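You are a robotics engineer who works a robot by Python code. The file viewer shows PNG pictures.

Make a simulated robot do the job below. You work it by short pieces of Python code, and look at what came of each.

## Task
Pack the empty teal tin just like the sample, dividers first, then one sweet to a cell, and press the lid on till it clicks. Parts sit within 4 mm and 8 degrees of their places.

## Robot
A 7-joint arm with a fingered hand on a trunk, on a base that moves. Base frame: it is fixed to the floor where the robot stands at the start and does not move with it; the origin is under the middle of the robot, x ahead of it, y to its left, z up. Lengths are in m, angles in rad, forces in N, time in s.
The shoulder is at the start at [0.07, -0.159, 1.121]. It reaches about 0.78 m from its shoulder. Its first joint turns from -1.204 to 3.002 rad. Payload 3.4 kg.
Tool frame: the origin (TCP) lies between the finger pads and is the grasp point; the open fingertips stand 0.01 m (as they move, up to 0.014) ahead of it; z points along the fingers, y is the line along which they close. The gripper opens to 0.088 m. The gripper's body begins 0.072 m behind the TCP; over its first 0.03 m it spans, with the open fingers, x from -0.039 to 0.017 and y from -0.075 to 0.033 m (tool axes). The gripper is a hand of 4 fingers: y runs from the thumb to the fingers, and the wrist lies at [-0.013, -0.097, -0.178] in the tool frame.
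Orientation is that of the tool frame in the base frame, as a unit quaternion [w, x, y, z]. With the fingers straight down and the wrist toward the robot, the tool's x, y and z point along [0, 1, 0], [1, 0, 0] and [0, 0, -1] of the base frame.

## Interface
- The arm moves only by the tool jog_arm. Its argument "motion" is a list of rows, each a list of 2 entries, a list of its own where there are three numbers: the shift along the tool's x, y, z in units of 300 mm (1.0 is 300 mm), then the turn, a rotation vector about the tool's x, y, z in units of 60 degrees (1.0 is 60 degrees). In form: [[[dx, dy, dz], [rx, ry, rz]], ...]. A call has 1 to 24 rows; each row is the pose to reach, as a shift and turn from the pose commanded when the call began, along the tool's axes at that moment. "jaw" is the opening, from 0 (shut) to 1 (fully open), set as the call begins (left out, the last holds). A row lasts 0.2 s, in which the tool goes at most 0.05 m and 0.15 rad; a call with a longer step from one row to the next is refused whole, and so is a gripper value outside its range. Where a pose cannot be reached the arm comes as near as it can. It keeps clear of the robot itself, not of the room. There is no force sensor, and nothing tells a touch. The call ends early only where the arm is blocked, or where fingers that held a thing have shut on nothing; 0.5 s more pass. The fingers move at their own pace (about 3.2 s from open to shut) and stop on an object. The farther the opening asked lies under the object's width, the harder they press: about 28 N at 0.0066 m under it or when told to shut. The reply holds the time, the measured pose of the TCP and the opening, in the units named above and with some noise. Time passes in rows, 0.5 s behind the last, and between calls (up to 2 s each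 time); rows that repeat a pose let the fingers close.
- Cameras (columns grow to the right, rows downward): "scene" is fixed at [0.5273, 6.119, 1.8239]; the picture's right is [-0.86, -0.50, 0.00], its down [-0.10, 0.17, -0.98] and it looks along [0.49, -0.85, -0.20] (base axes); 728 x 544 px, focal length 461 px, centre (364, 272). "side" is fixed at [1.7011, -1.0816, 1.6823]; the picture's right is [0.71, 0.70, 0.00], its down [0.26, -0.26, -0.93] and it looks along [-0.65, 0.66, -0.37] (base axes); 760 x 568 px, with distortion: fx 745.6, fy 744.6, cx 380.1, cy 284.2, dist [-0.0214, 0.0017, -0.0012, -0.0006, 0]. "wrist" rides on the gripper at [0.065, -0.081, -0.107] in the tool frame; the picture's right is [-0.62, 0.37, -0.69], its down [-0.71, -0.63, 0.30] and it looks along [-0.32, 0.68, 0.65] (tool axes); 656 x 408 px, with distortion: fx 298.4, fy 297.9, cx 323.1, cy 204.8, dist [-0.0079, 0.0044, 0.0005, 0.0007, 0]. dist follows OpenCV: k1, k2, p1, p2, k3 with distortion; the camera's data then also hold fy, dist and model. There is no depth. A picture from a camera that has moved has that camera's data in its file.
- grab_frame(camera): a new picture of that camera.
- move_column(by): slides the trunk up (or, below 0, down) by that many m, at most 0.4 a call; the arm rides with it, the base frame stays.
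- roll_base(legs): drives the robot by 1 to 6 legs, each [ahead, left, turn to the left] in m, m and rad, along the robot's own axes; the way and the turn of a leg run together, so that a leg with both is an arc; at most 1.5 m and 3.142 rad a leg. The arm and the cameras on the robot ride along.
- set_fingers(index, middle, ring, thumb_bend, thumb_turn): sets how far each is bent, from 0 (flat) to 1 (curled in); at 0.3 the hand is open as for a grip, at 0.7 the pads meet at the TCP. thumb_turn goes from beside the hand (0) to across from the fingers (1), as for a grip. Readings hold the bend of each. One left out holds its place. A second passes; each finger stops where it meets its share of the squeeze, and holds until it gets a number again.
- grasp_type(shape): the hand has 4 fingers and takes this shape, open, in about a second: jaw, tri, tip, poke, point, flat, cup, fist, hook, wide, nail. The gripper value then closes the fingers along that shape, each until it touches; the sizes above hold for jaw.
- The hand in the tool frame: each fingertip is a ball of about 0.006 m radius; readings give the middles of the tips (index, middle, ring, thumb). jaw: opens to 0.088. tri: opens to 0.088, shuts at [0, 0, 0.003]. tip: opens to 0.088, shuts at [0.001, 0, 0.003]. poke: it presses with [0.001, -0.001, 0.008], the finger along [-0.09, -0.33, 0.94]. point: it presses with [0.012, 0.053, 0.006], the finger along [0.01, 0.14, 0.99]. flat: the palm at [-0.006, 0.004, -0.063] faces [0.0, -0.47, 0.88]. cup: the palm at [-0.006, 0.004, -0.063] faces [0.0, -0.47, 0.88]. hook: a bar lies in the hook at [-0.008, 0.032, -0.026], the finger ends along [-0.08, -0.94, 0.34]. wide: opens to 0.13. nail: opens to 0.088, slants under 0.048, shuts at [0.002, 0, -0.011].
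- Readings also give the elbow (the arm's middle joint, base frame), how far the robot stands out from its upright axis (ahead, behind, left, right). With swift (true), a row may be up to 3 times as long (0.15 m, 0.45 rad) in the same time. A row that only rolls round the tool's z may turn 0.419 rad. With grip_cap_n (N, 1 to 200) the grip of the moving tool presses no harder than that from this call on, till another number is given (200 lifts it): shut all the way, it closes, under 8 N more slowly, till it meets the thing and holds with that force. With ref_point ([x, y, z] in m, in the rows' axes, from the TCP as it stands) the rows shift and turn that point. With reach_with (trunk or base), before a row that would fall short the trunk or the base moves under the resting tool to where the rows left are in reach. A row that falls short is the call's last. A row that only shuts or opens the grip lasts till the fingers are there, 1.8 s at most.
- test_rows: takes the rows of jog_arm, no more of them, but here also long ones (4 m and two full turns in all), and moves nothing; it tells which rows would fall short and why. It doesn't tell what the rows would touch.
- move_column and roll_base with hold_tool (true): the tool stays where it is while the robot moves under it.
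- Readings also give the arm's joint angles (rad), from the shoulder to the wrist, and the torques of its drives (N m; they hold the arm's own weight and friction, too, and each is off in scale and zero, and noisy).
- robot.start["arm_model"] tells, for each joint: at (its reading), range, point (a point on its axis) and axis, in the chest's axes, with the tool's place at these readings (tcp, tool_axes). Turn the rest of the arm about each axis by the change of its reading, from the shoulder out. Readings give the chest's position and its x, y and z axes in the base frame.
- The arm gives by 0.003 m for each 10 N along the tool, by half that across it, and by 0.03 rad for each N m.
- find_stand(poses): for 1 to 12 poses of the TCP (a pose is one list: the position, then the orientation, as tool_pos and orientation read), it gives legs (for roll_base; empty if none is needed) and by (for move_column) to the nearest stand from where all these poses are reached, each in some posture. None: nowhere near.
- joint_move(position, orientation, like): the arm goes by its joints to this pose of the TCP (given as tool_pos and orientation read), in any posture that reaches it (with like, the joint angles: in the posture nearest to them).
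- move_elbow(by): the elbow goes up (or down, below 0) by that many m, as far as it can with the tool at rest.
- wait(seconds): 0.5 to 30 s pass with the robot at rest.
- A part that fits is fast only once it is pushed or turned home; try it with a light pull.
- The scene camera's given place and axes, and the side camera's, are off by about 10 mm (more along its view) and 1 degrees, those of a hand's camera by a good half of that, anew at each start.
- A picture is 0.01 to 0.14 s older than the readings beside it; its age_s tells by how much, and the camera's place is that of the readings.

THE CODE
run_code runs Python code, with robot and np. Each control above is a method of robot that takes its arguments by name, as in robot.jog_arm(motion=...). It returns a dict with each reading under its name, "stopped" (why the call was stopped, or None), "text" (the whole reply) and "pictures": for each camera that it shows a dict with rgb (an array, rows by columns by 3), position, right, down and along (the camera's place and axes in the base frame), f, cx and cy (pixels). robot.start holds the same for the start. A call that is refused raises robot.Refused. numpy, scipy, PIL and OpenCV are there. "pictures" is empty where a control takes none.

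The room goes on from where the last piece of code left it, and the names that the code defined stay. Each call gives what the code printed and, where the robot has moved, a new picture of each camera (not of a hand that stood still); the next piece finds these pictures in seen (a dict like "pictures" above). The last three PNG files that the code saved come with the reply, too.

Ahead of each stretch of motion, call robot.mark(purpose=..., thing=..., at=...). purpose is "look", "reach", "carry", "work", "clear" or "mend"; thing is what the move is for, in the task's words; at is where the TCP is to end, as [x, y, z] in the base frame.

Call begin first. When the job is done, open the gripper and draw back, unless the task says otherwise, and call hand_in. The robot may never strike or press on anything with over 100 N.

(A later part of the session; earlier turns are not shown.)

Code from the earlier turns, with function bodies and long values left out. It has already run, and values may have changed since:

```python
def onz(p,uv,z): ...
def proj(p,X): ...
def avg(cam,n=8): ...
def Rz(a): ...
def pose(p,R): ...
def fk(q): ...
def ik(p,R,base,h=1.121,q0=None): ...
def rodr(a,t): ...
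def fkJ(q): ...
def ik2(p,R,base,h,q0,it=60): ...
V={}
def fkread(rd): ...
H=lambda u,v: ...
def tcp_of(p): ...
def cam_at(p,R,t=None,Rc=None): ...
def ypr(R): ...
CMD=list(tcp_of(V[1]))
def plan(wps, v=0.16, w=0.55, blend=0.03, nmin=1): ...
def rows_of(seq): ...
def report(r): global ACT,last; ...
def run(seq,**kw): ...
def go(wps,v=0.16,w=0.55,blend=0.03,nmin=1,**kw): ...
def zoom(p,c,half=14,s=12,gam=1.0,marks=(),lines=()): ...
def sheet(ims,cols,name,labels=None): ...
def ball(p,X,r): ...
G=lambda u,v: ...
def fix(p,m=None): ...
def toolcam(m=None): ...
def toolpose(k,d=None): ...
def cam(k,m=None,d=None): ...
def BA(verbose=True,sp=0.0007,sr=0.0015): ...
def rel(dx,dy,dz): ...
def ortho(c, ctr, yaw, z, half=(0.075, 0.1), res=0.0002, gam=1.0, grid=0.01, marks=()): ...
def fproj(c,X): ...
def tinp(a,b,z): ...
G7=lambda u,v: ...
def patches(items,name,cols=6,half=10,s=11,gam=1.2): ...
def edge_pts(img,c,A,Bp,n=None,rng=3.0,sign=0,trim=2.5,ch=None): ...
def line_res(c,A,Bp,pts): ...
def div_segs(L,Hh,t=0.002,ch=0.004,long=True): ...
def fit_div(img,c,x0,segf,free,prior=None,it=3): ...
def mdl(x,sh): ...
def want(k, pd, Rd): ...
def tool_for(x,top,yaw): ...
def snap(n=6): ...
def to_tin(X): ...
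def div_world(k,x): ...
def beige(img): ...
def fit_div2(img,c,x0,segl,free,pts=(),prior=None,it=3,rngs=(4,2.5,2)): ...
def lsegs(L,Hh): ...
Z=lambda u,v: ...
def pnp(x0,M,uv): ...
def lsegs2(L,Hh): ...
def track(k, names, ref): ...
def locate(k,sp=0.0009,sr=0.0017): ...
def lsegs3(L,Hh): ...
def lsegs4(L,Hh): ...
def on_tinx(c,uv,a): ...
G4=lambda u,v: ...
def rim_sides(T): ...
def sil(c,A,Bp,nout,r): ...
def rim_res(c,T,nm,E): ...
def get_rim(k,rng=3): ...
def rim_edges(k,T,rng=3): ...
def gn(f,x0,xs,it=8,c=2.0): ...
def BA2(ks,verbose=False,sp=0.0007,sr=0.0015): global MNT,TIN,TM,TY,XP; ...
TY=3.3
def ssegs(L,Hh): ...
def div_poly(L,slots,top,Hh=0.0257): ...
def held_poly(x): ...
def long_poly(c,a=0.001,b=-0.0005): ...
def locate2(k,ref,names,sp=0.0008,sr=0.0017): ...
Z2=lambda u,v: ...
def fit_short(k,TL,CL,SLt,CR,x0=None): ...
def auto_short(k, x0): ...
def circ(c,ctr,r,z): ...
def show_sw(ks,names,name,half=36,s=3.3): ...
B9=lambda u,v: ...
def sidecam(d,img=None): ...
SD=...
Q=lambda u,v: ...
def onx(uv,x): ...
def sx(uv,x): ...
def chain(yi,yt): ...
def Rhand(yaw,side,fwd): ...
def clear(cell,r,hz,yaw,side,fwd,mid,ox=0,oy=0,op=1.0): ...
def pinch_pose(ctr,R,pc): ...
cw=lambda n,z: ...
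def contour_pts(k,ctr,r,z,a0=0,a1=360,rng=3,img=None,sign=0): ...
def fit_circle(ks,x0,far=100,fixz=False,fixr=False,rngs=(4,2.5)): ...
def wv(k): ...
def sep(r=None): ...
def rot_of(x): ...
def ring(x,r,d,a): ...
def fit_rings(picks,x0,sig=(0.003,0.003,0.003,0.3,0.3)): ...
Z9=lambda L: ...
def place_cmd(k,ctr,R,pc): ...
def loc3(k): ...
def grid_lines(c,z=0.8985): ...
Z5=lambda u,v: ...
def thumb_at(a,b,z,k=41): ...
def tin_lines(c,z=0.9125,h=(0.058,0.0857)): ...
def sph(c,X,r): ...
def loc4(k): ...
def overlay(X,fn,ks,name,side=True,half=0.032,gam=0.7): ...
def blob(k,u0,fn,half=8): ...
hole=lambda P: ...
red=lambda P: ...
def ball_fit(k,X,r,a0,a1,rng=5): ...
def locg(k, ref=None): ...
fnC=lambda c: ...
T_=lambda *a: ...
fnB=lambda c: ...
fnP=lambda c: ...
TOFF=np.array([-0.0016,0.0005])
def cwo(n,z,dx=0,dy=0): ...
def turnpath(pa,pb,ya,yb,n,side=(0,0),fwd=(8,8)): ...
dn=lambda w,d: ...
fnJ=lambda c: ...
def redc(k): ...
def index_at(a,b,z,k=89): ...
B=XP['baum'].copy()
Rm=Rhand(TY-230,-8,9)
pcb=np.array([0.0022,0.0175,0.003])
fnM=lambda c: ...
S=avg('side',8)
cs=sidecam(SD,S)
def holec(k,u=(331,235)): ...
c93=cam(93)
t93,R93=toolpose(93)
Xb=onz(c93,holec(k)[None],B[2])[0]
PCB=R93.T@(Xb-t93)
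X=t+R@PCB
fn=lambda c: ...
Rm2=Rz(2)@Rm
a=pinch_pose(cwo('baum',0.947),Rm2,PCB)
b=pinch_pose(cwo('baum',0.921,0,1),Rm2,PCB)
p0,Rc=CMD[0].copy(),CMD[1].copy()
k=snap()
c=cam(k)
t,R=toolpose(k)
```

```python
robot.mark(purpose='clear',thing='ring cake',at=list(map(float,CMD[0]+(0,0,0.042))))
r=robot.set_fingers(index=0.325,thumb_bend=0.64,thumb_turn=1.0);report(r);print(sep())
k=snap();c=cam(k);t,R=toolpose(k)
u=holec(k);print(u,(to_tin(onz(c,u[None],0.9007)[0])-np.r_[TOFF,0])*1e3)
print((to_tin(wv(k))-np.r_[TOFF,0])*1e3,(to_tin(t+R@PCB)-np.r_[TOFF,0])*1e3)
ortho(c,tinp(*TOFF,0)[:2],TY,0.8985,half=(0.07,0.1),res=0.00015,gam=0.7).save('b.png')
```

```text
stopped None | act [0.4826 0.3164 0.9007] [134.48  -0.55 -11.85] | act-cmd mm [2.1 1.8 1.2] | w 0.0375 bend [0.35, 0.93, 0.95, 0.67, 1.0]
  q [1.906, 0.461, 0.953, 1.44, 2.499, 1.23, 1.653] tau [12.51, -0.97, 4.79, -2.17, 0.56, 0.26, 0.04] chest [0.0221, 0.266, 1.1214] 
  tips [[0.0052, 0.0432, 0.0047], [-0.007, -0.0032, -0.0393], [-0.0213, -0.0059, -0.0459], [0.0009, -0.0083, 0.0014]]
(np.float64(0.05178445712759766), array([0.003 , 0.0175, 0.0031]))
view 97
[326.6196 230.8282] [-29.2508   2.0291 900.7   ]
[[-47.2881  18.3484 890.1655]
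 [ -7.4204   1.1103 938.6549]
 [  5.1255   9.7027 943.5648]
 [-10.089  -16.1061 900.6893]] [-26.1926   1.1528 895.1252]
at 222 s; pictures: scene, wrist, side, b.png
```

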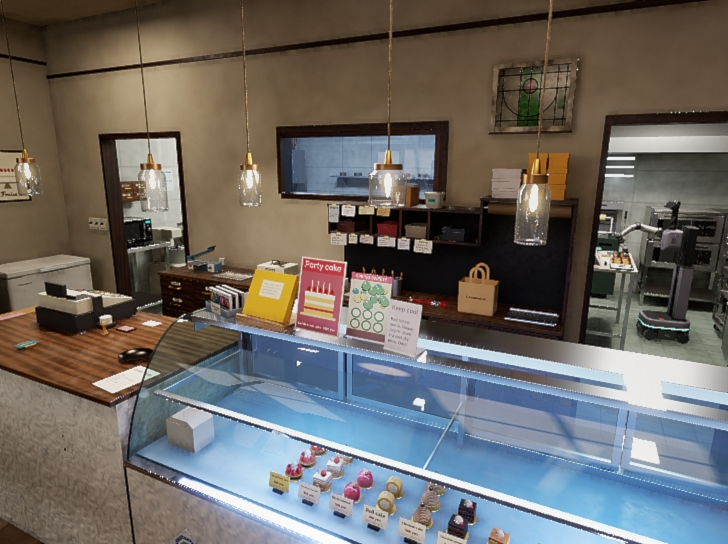

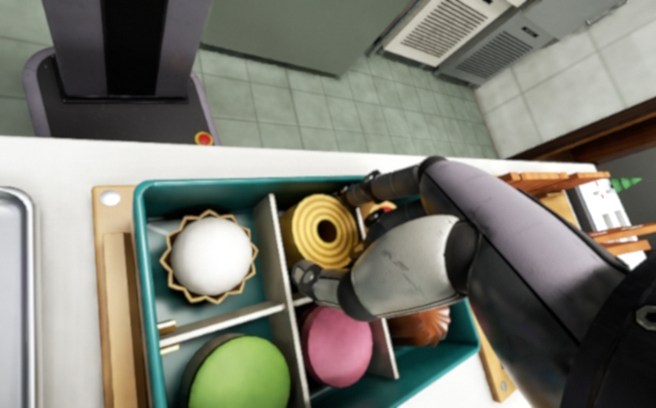

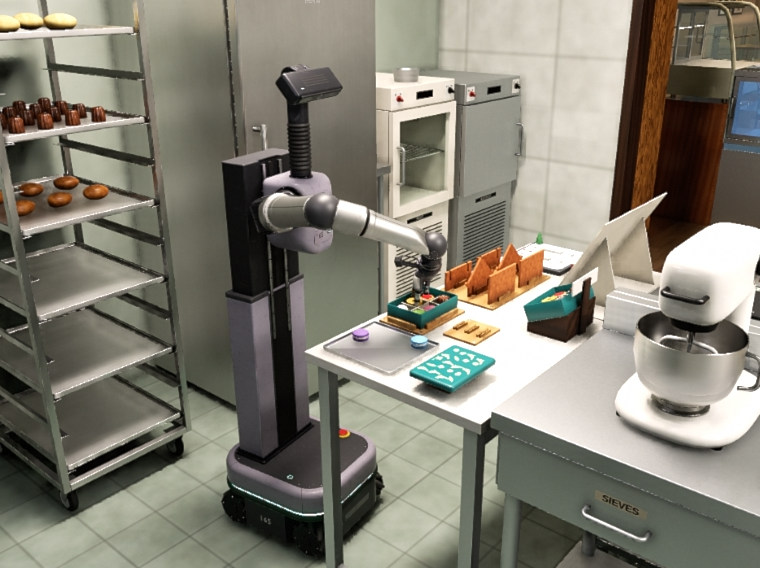

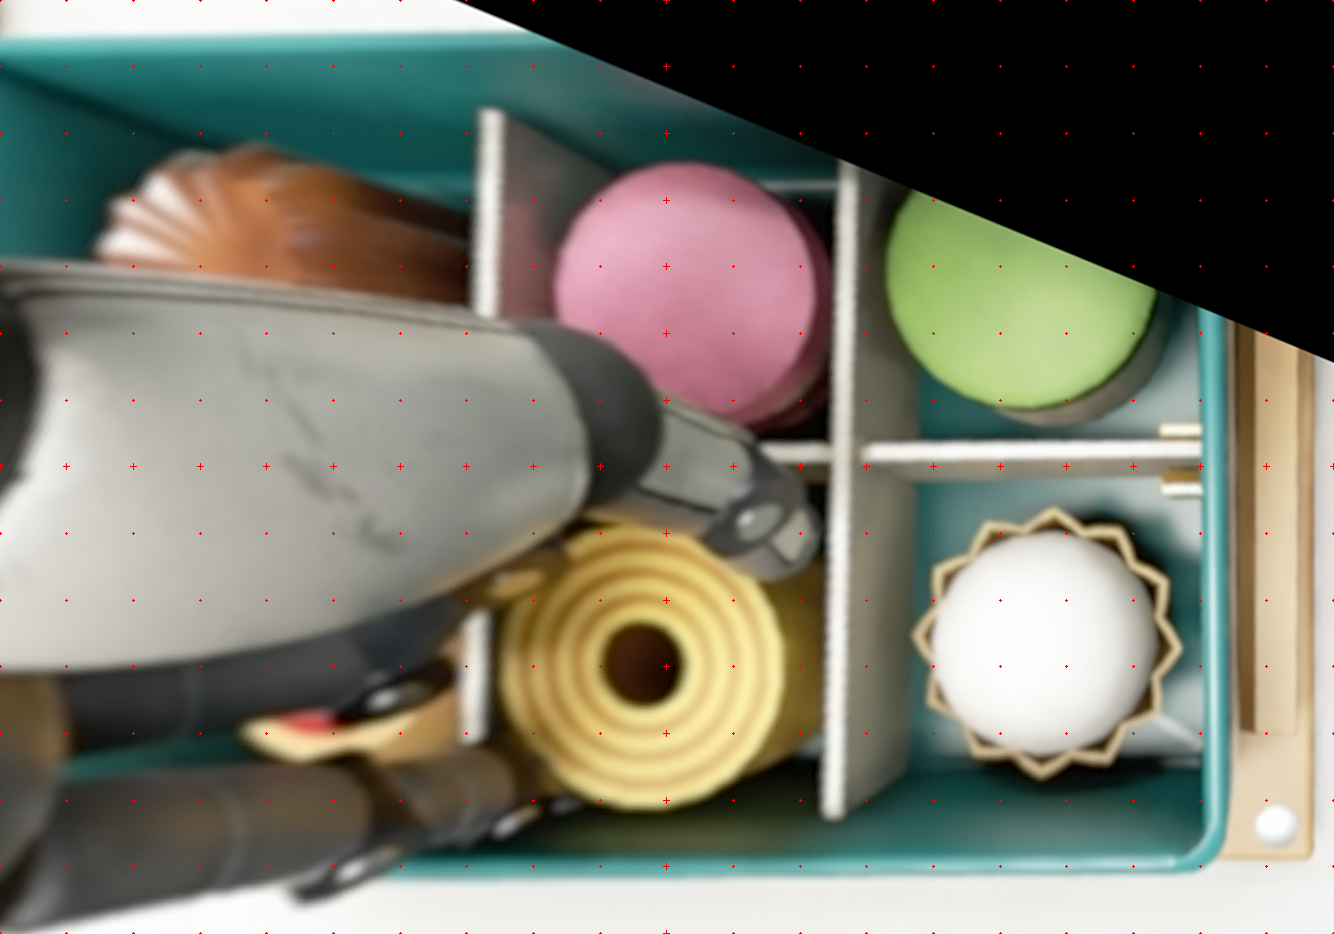

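```python
k=snap(6); print(k)
c=cam(k)
from PIL import Image
im=ortho(c,tinp(*TOFF,0)[:2],TY,0.8985,half=(0.07,0.1),res=0.00015)
print(type(im))
im=im if isinstance(im,Image.Image) else Image.fromarray(im)
im.save('o.png')
Image.fromarray(np.clip(V[k]['rgb'],0,255).astype(np.uint8)).resize((1312,816),Image.LANCZOS).save('w.png')
print(V[k].keys())
print(toolpose(k))
```

```text
view 98
98
<class 'PIL.Image.Image'>
dict_keys(['position', 'right', 'down', 'along', 'f', 'cx', 'cy', 'fy', 'dist', 'model', 'age_s', 'rgb', 'rgbf'])
(array([0.4826, 0.3164, 0.9007]), array([[-0.7134, -0.7007,  0.0096],
       [-0.6872,  0.6969, -0.2054],
       [ 0.1372, -0.1531, -0.9786]]))
at 222 s; pictures: o.png, w.png
```

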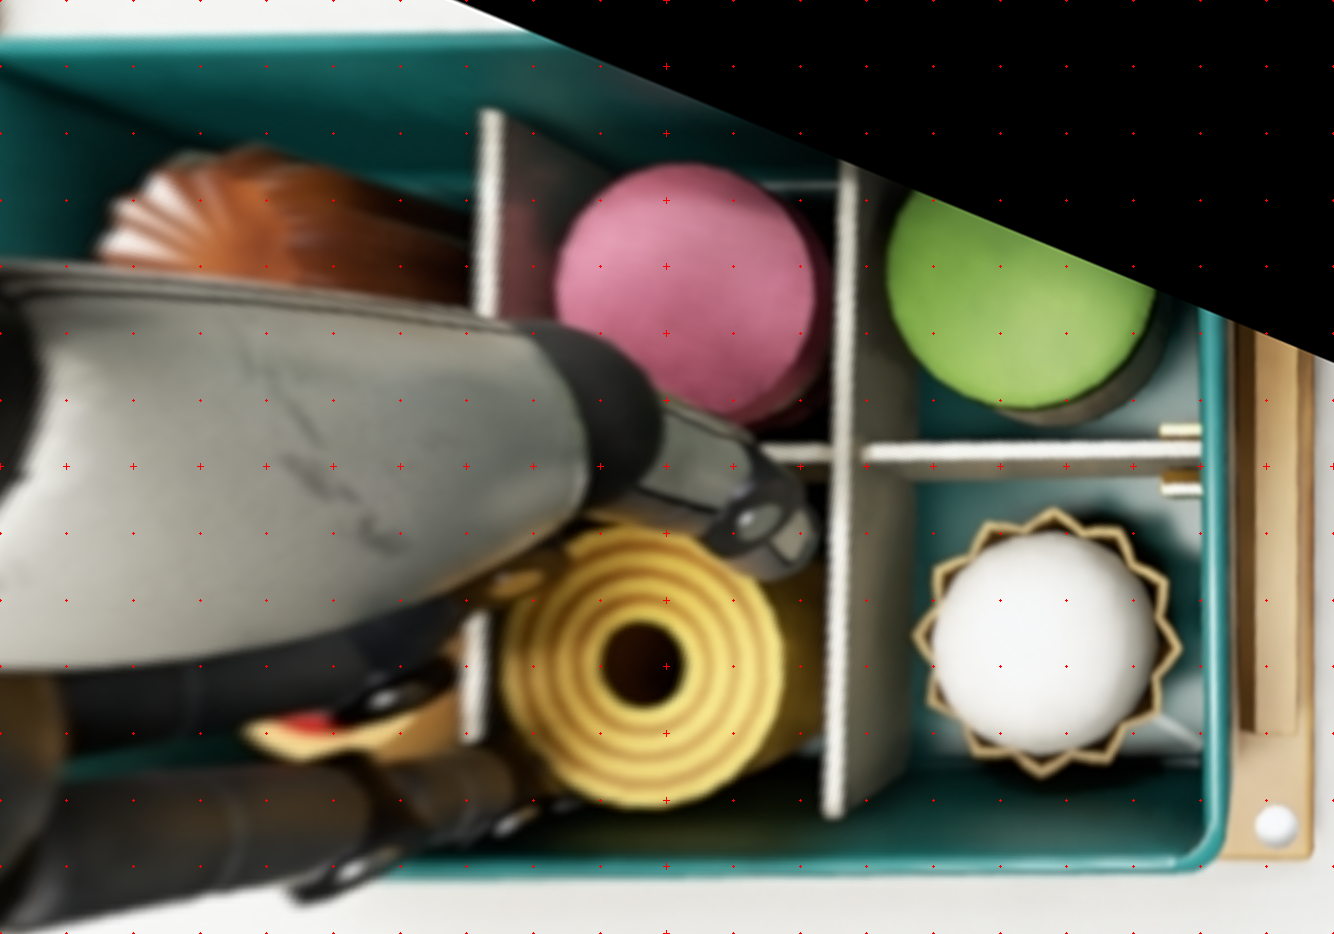

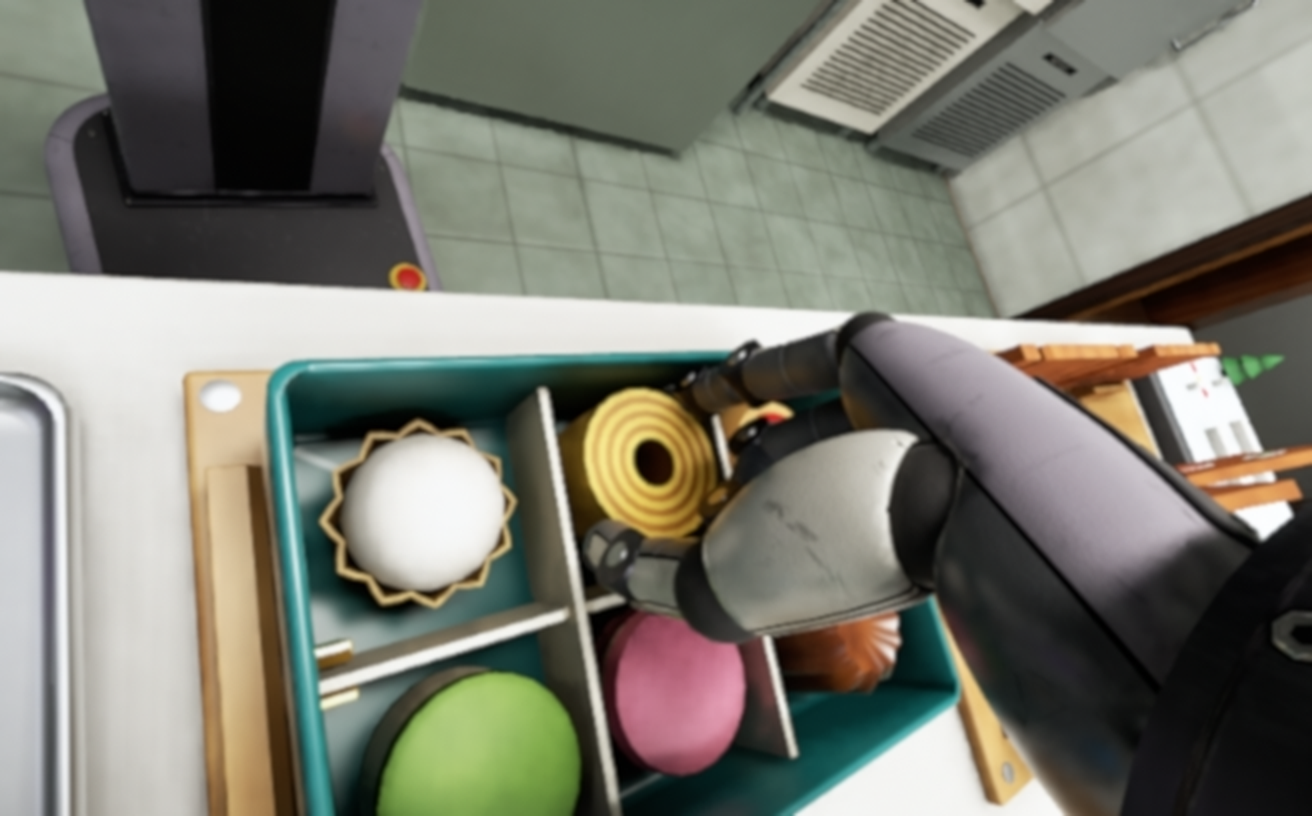

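```python
robot.mark(purpose='carry',thing='ring cake',at=[float(x) for x in CMD[0]])
r=robot.set_fingers(index=0.37); last=r
print(r['bend'],r['fingertips'],r['tool_pos'])
k=snap(6)
c=cam(k)
ortho(c,tinp(*TOFF,0)[:2],TY,0.8985,half=(0.07,0.1),res=0.00015).save('o.png')
print(holec(k,(327,230)),holec(98,(327,230)))
```

```text
[0.33, 0.93, 0.95, 0.64, 1.0] [[0.004, 0.0449, 0.0033], [-0.007, -0.0032, -0.0393], [-0.0213, -0.0059, -0.0459], [-0.0002, -0.0118, 0.0029]] [0.4819, 0.3165, 0.8995]
view 99
[323.727 234.454] [326.5918 230.8542]
at 223 s; pictures: scene, wrist, side, o.png
```

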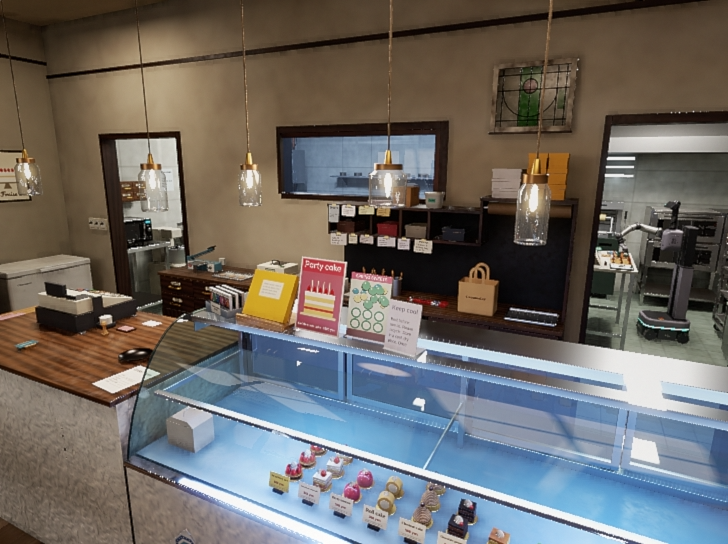

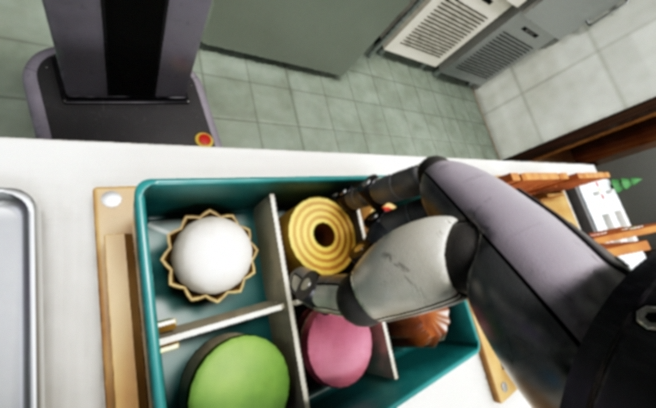

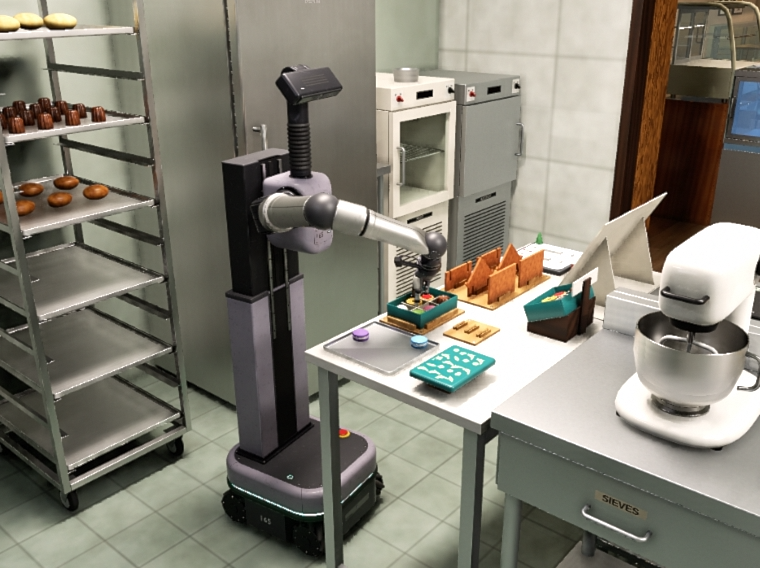

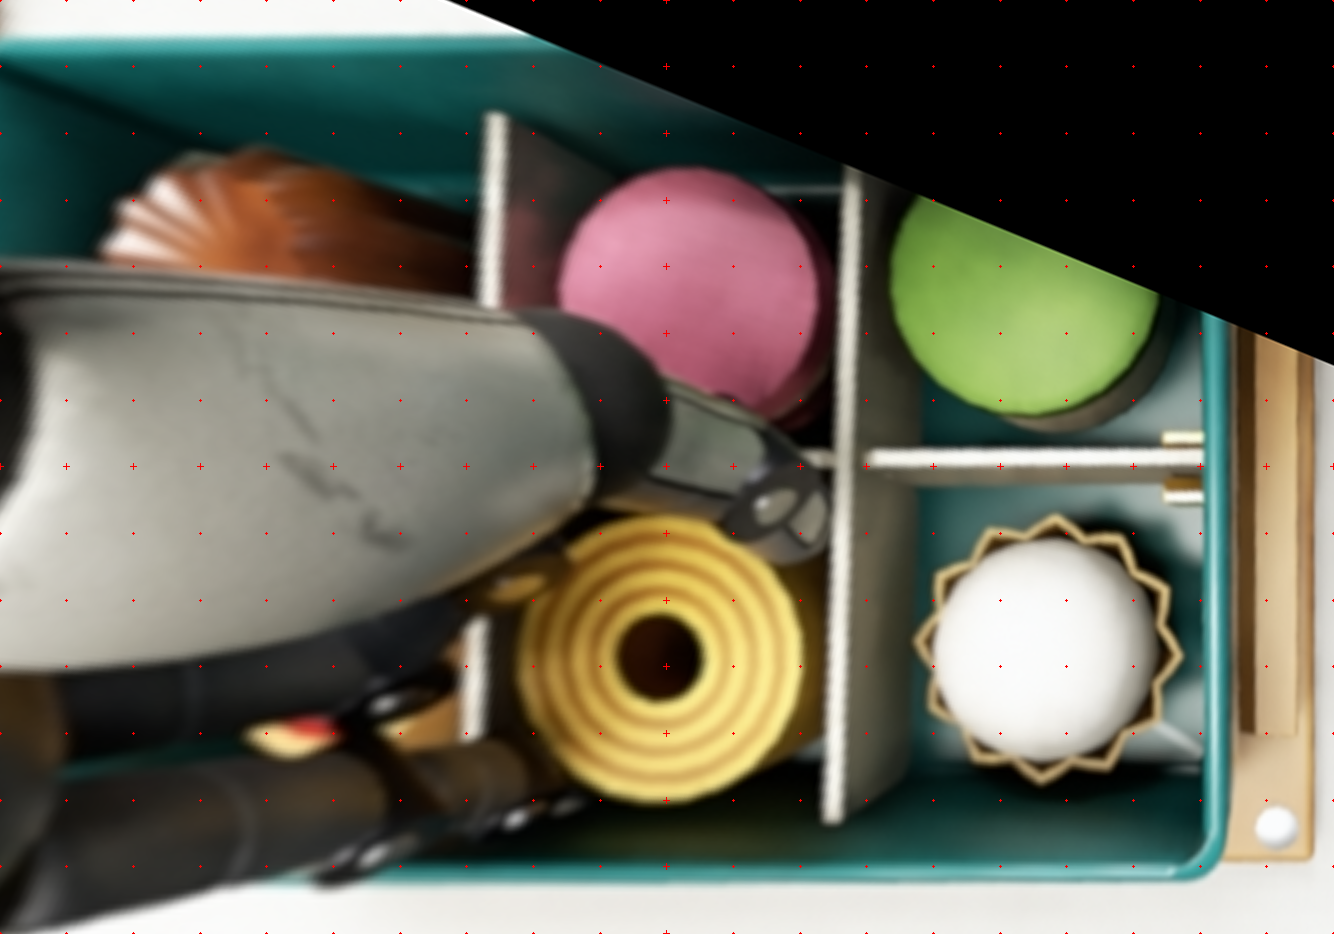

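```python
ims=[]
for kk in [51,54,55,56,57,58,59,60]:
    ims.append(Image.fromarray(np.clip(V[kk]['rgb'],0,255).astype(np.uint8)))
    print(kk,np.round(cam(kk)['position'],3),np.round(cam(kk)['along'],2))
sheet(ims,2,'s.png',labels=[str(x) for x in [51,54,55,56,57,58,59,60]])
ims=[]
ks=[1,29,34,36,52,53,61,65]
for kk in ks:
    ims.append(Image.fromarray(np.clip(V[kk]['rgb'],0,255).astype(np.uint8)))
    print(kk,np.round(cam(kk)['position'],3),np.round(cam(kk)['along'],2))
sheet(ims,2,'s2.png',labels=[str(x) for x in ks])
```

```text
51 [0.584 0.202 1.042] [ 0.4  -0.55 -0.73]
54 [0.474 0.468 1.055] [ 0.4  -0.55 -0.73]
55 [0.471 0.466 1.039] [ 0.4  -0.55 -0.73]
56 [0.472 0.466 1.027] [ 0.4  -0.55 -0.73]
57 [0.473 0.468 1.06 ] [ 0.4  -0.55 -0.73]
58 [0.474 0.466 1.025] [ 0.4  -0.55 -0.73]
59 [0.473 0.466 1.026] [ 0.4  -0.55 -0.73]
60 [0.473 0.466 1.061] [ 0.4  -0.55 -0.73]
1 [0.457 0.073 1.227] [ 0.73 -0.17 -0.66]
29 [0.593 0.157 1.025] [ 0.3  -0.69 -0.66]
34 [0.591 0.152 1.029] [ 0.29 -0.69 -0.66]
36 [0.56  0.132 1.   ] [ 0.51 -0.55 -0.66]
52 [0.579 0.203 1.018] [ 0.4  -0.55 -0.73]
53 [0.579 0.201 1.017] [ 0.4  -0.55 -0.73]
61 [0.515 0.417 1.07 ] [ 0.18 -0.63 -0.75]
65 [0.516 0.417 1.07 ] [ 0.18 -0.63 -0.75]
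at 223 s; pictures: s.png, s2.png
```

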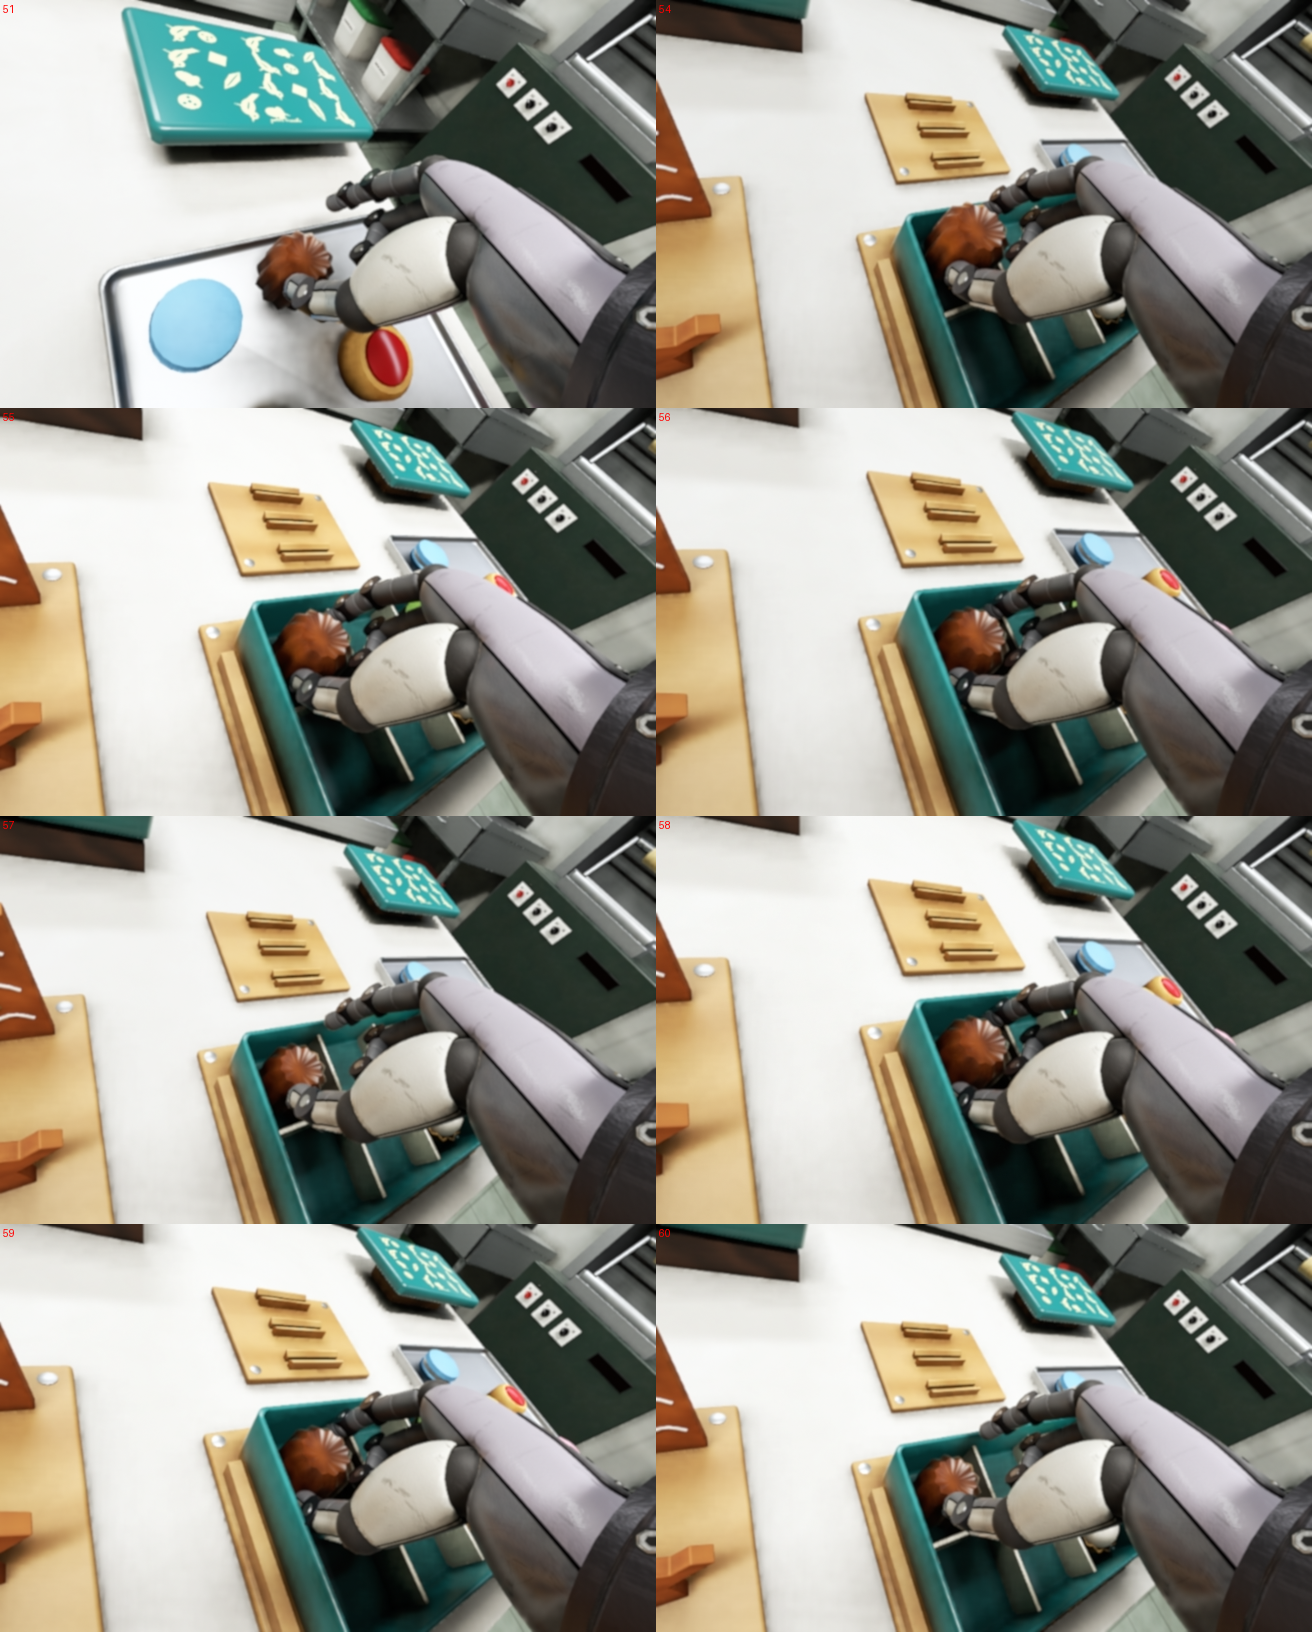

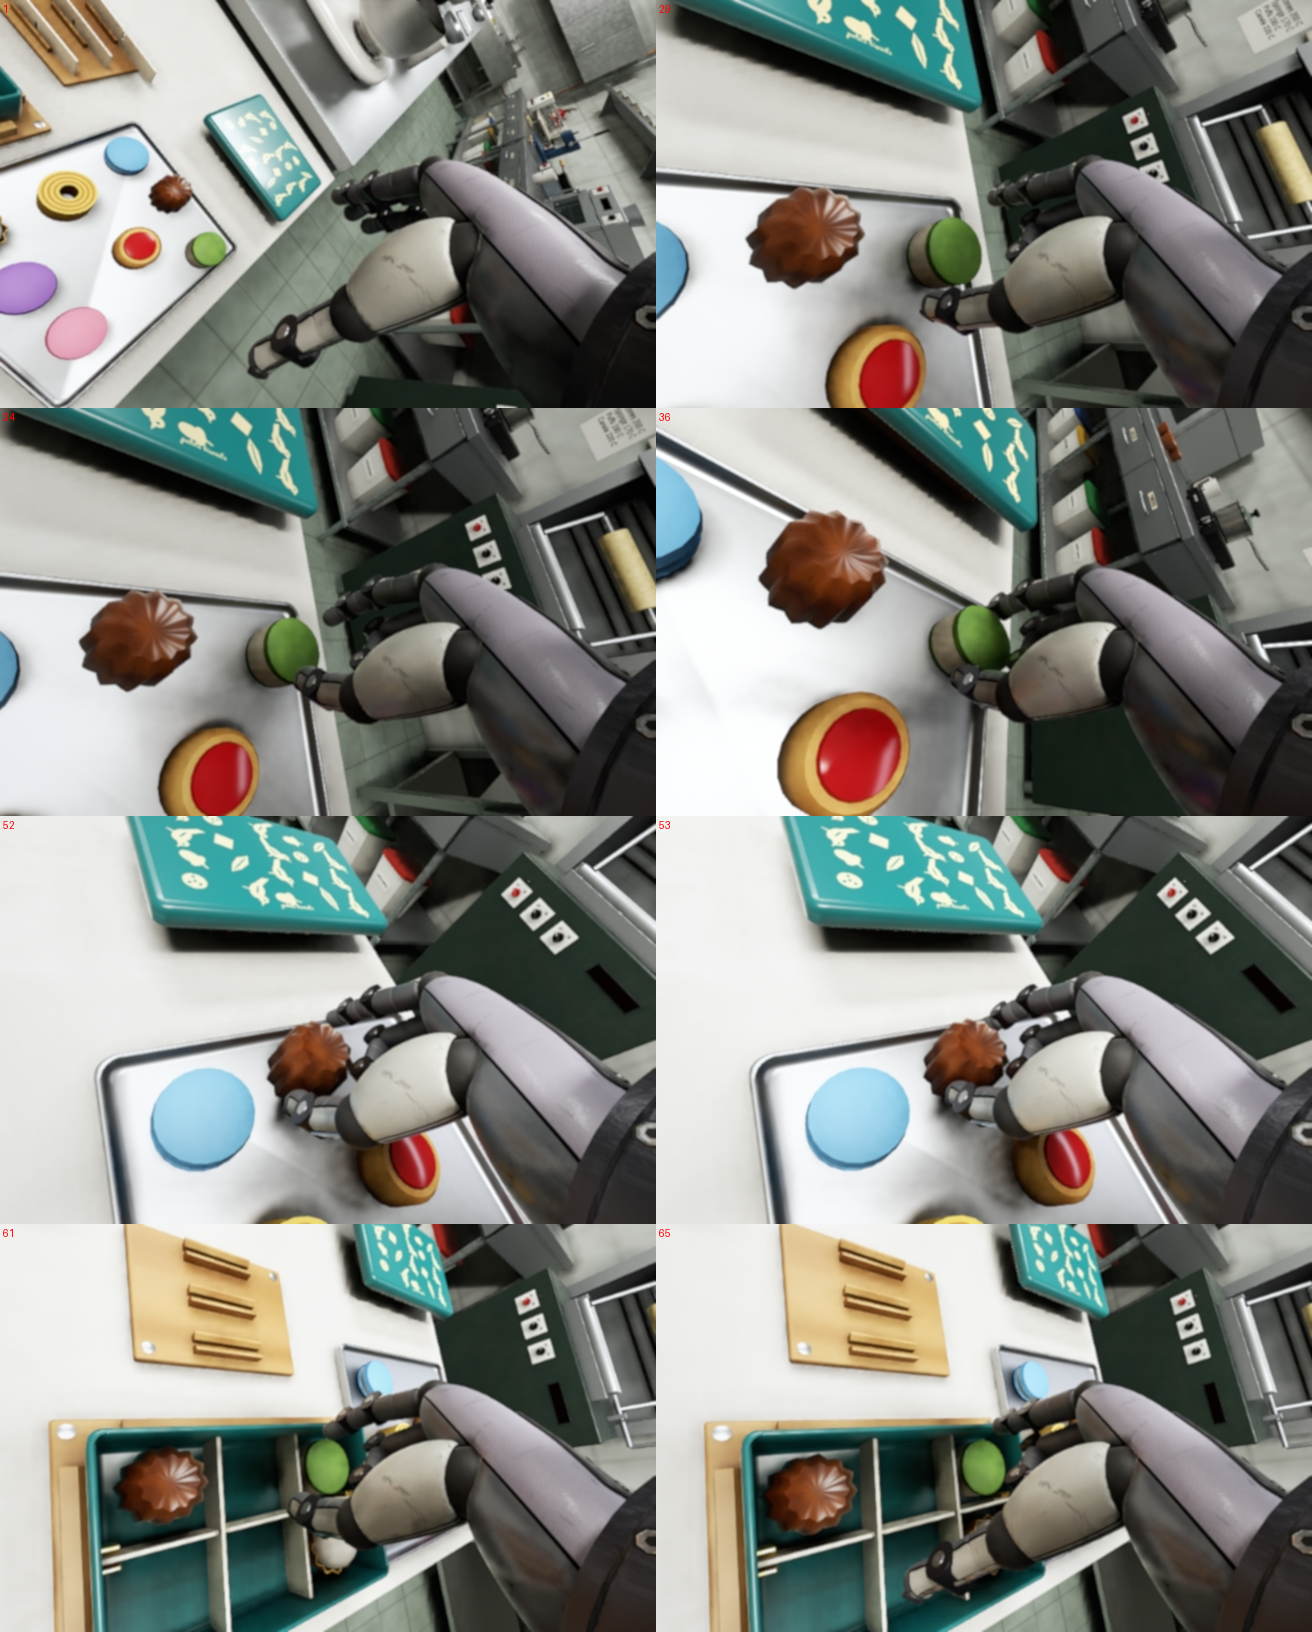

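```python
import cv2
def oim(kk,z,ctr=(0.79,0.09),half=(0.08,0.11),res=0.0004,yaw=4.0,grid=0.01):
    return ortho(cam(kk),np.array(ctr),yaw,z,half=half,res=res,grid=grid)
ks=[1,51,52,29,54,61]
sheet([oim(kk,0.905) for kk in ks],2,'s.png',labels=[str(x) for x in ks])
def big(kk,box,s):
    a=np.clip(V[kk].get('rgbf',V[kk]['rgb']),0,255).astype(np.uint8)
    return Image.fromarray(a).crop(box).resize(((box[2]-box[0])*s,(box[3]-box[1])*s),Image.BICUBIC)
sheet([big(51,(110,0,400,180),4),big(52,(110,0,400,180),4)],1,'s2.png')
```

```text
at 223 s; pictures: s.png, s2.png
```

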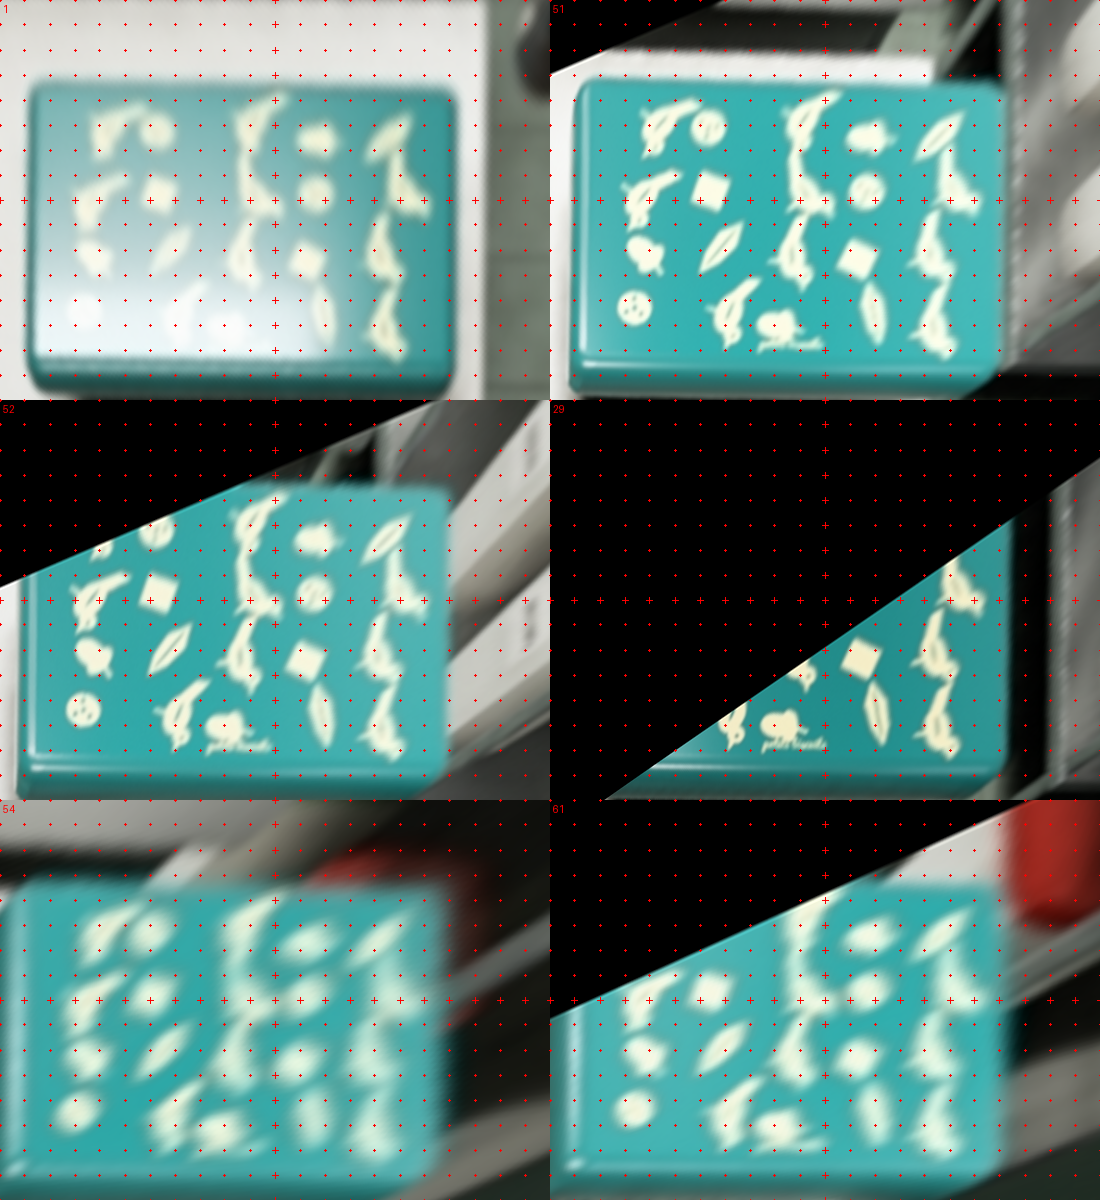

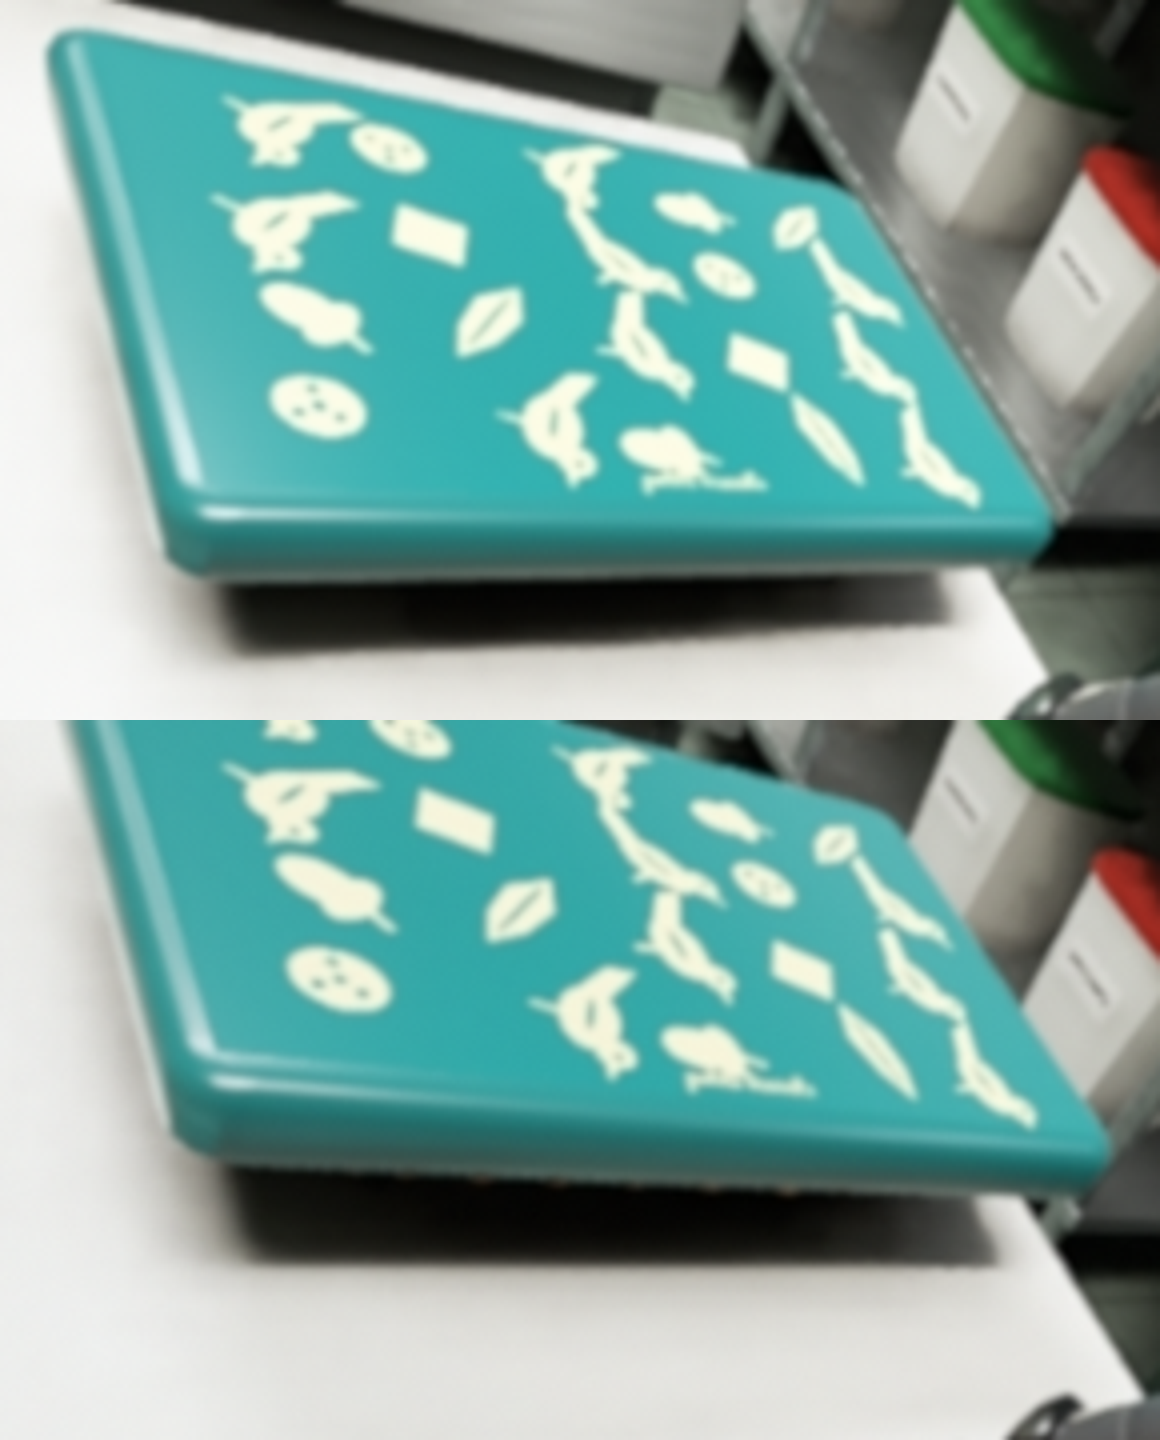

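```python
def opx2X(u,v,z=0.905,ctr=(0.79,0.09),half=(0.08,0.11),res=0.0004,yaw=4.0):
    a=half[0]-v*res; b=half[1]-u*res
    cy_,sy_=np.cos(np.radians(yaw)),np.sin(np.radians(yaw))
    return np.array([ctr[0]+a*cy_-b*sy_,ctr[1]+a*sy_+b*cy_,z])
LF0={'btn1':opx2X(84,308),'sq1':opx2X(160,191),'sq2':opx2X(308,259),'btn2':opx2X(316,191),'leaf':opx2X(171,247),'ac1':opx2X(95,256),'ac2':opx2X(318,137)}
from scipy import ndimage as ndi
def featc(kk,X,z=None,rad=0.013,res=0.0002):
    c=cam(kk); z=X[2] if z is None else z
    u=fproj(c,X) if False else None
    im=np.asarray(ortho(c,X[:2],0.0,z,half=(rad,rad),res=res,grid=0)).astype(float) if True else None
    return im
try:
    t=featc(51,LF0['btn1']); print(t.shape)
except Exception as e:
    print('ERR',repr(e))
print(fproj(cam(51),LF0['btn1']), proj(cam(51),LF0['btn1']))
S2=avg('side',8)
a=np.clip(S2.get('rgbf',S2['rgb']),0,255).astype(np.uint8)
Image.fromarray(a).crop((370,275,520,405)).resize((1200,1040),Image.BICUBIC).save('s.png')
```

```text
(130, 130, 3)
[189.2941 101.2222] [189.2941 101.2222]
at 223 s; pictures: s.png
```

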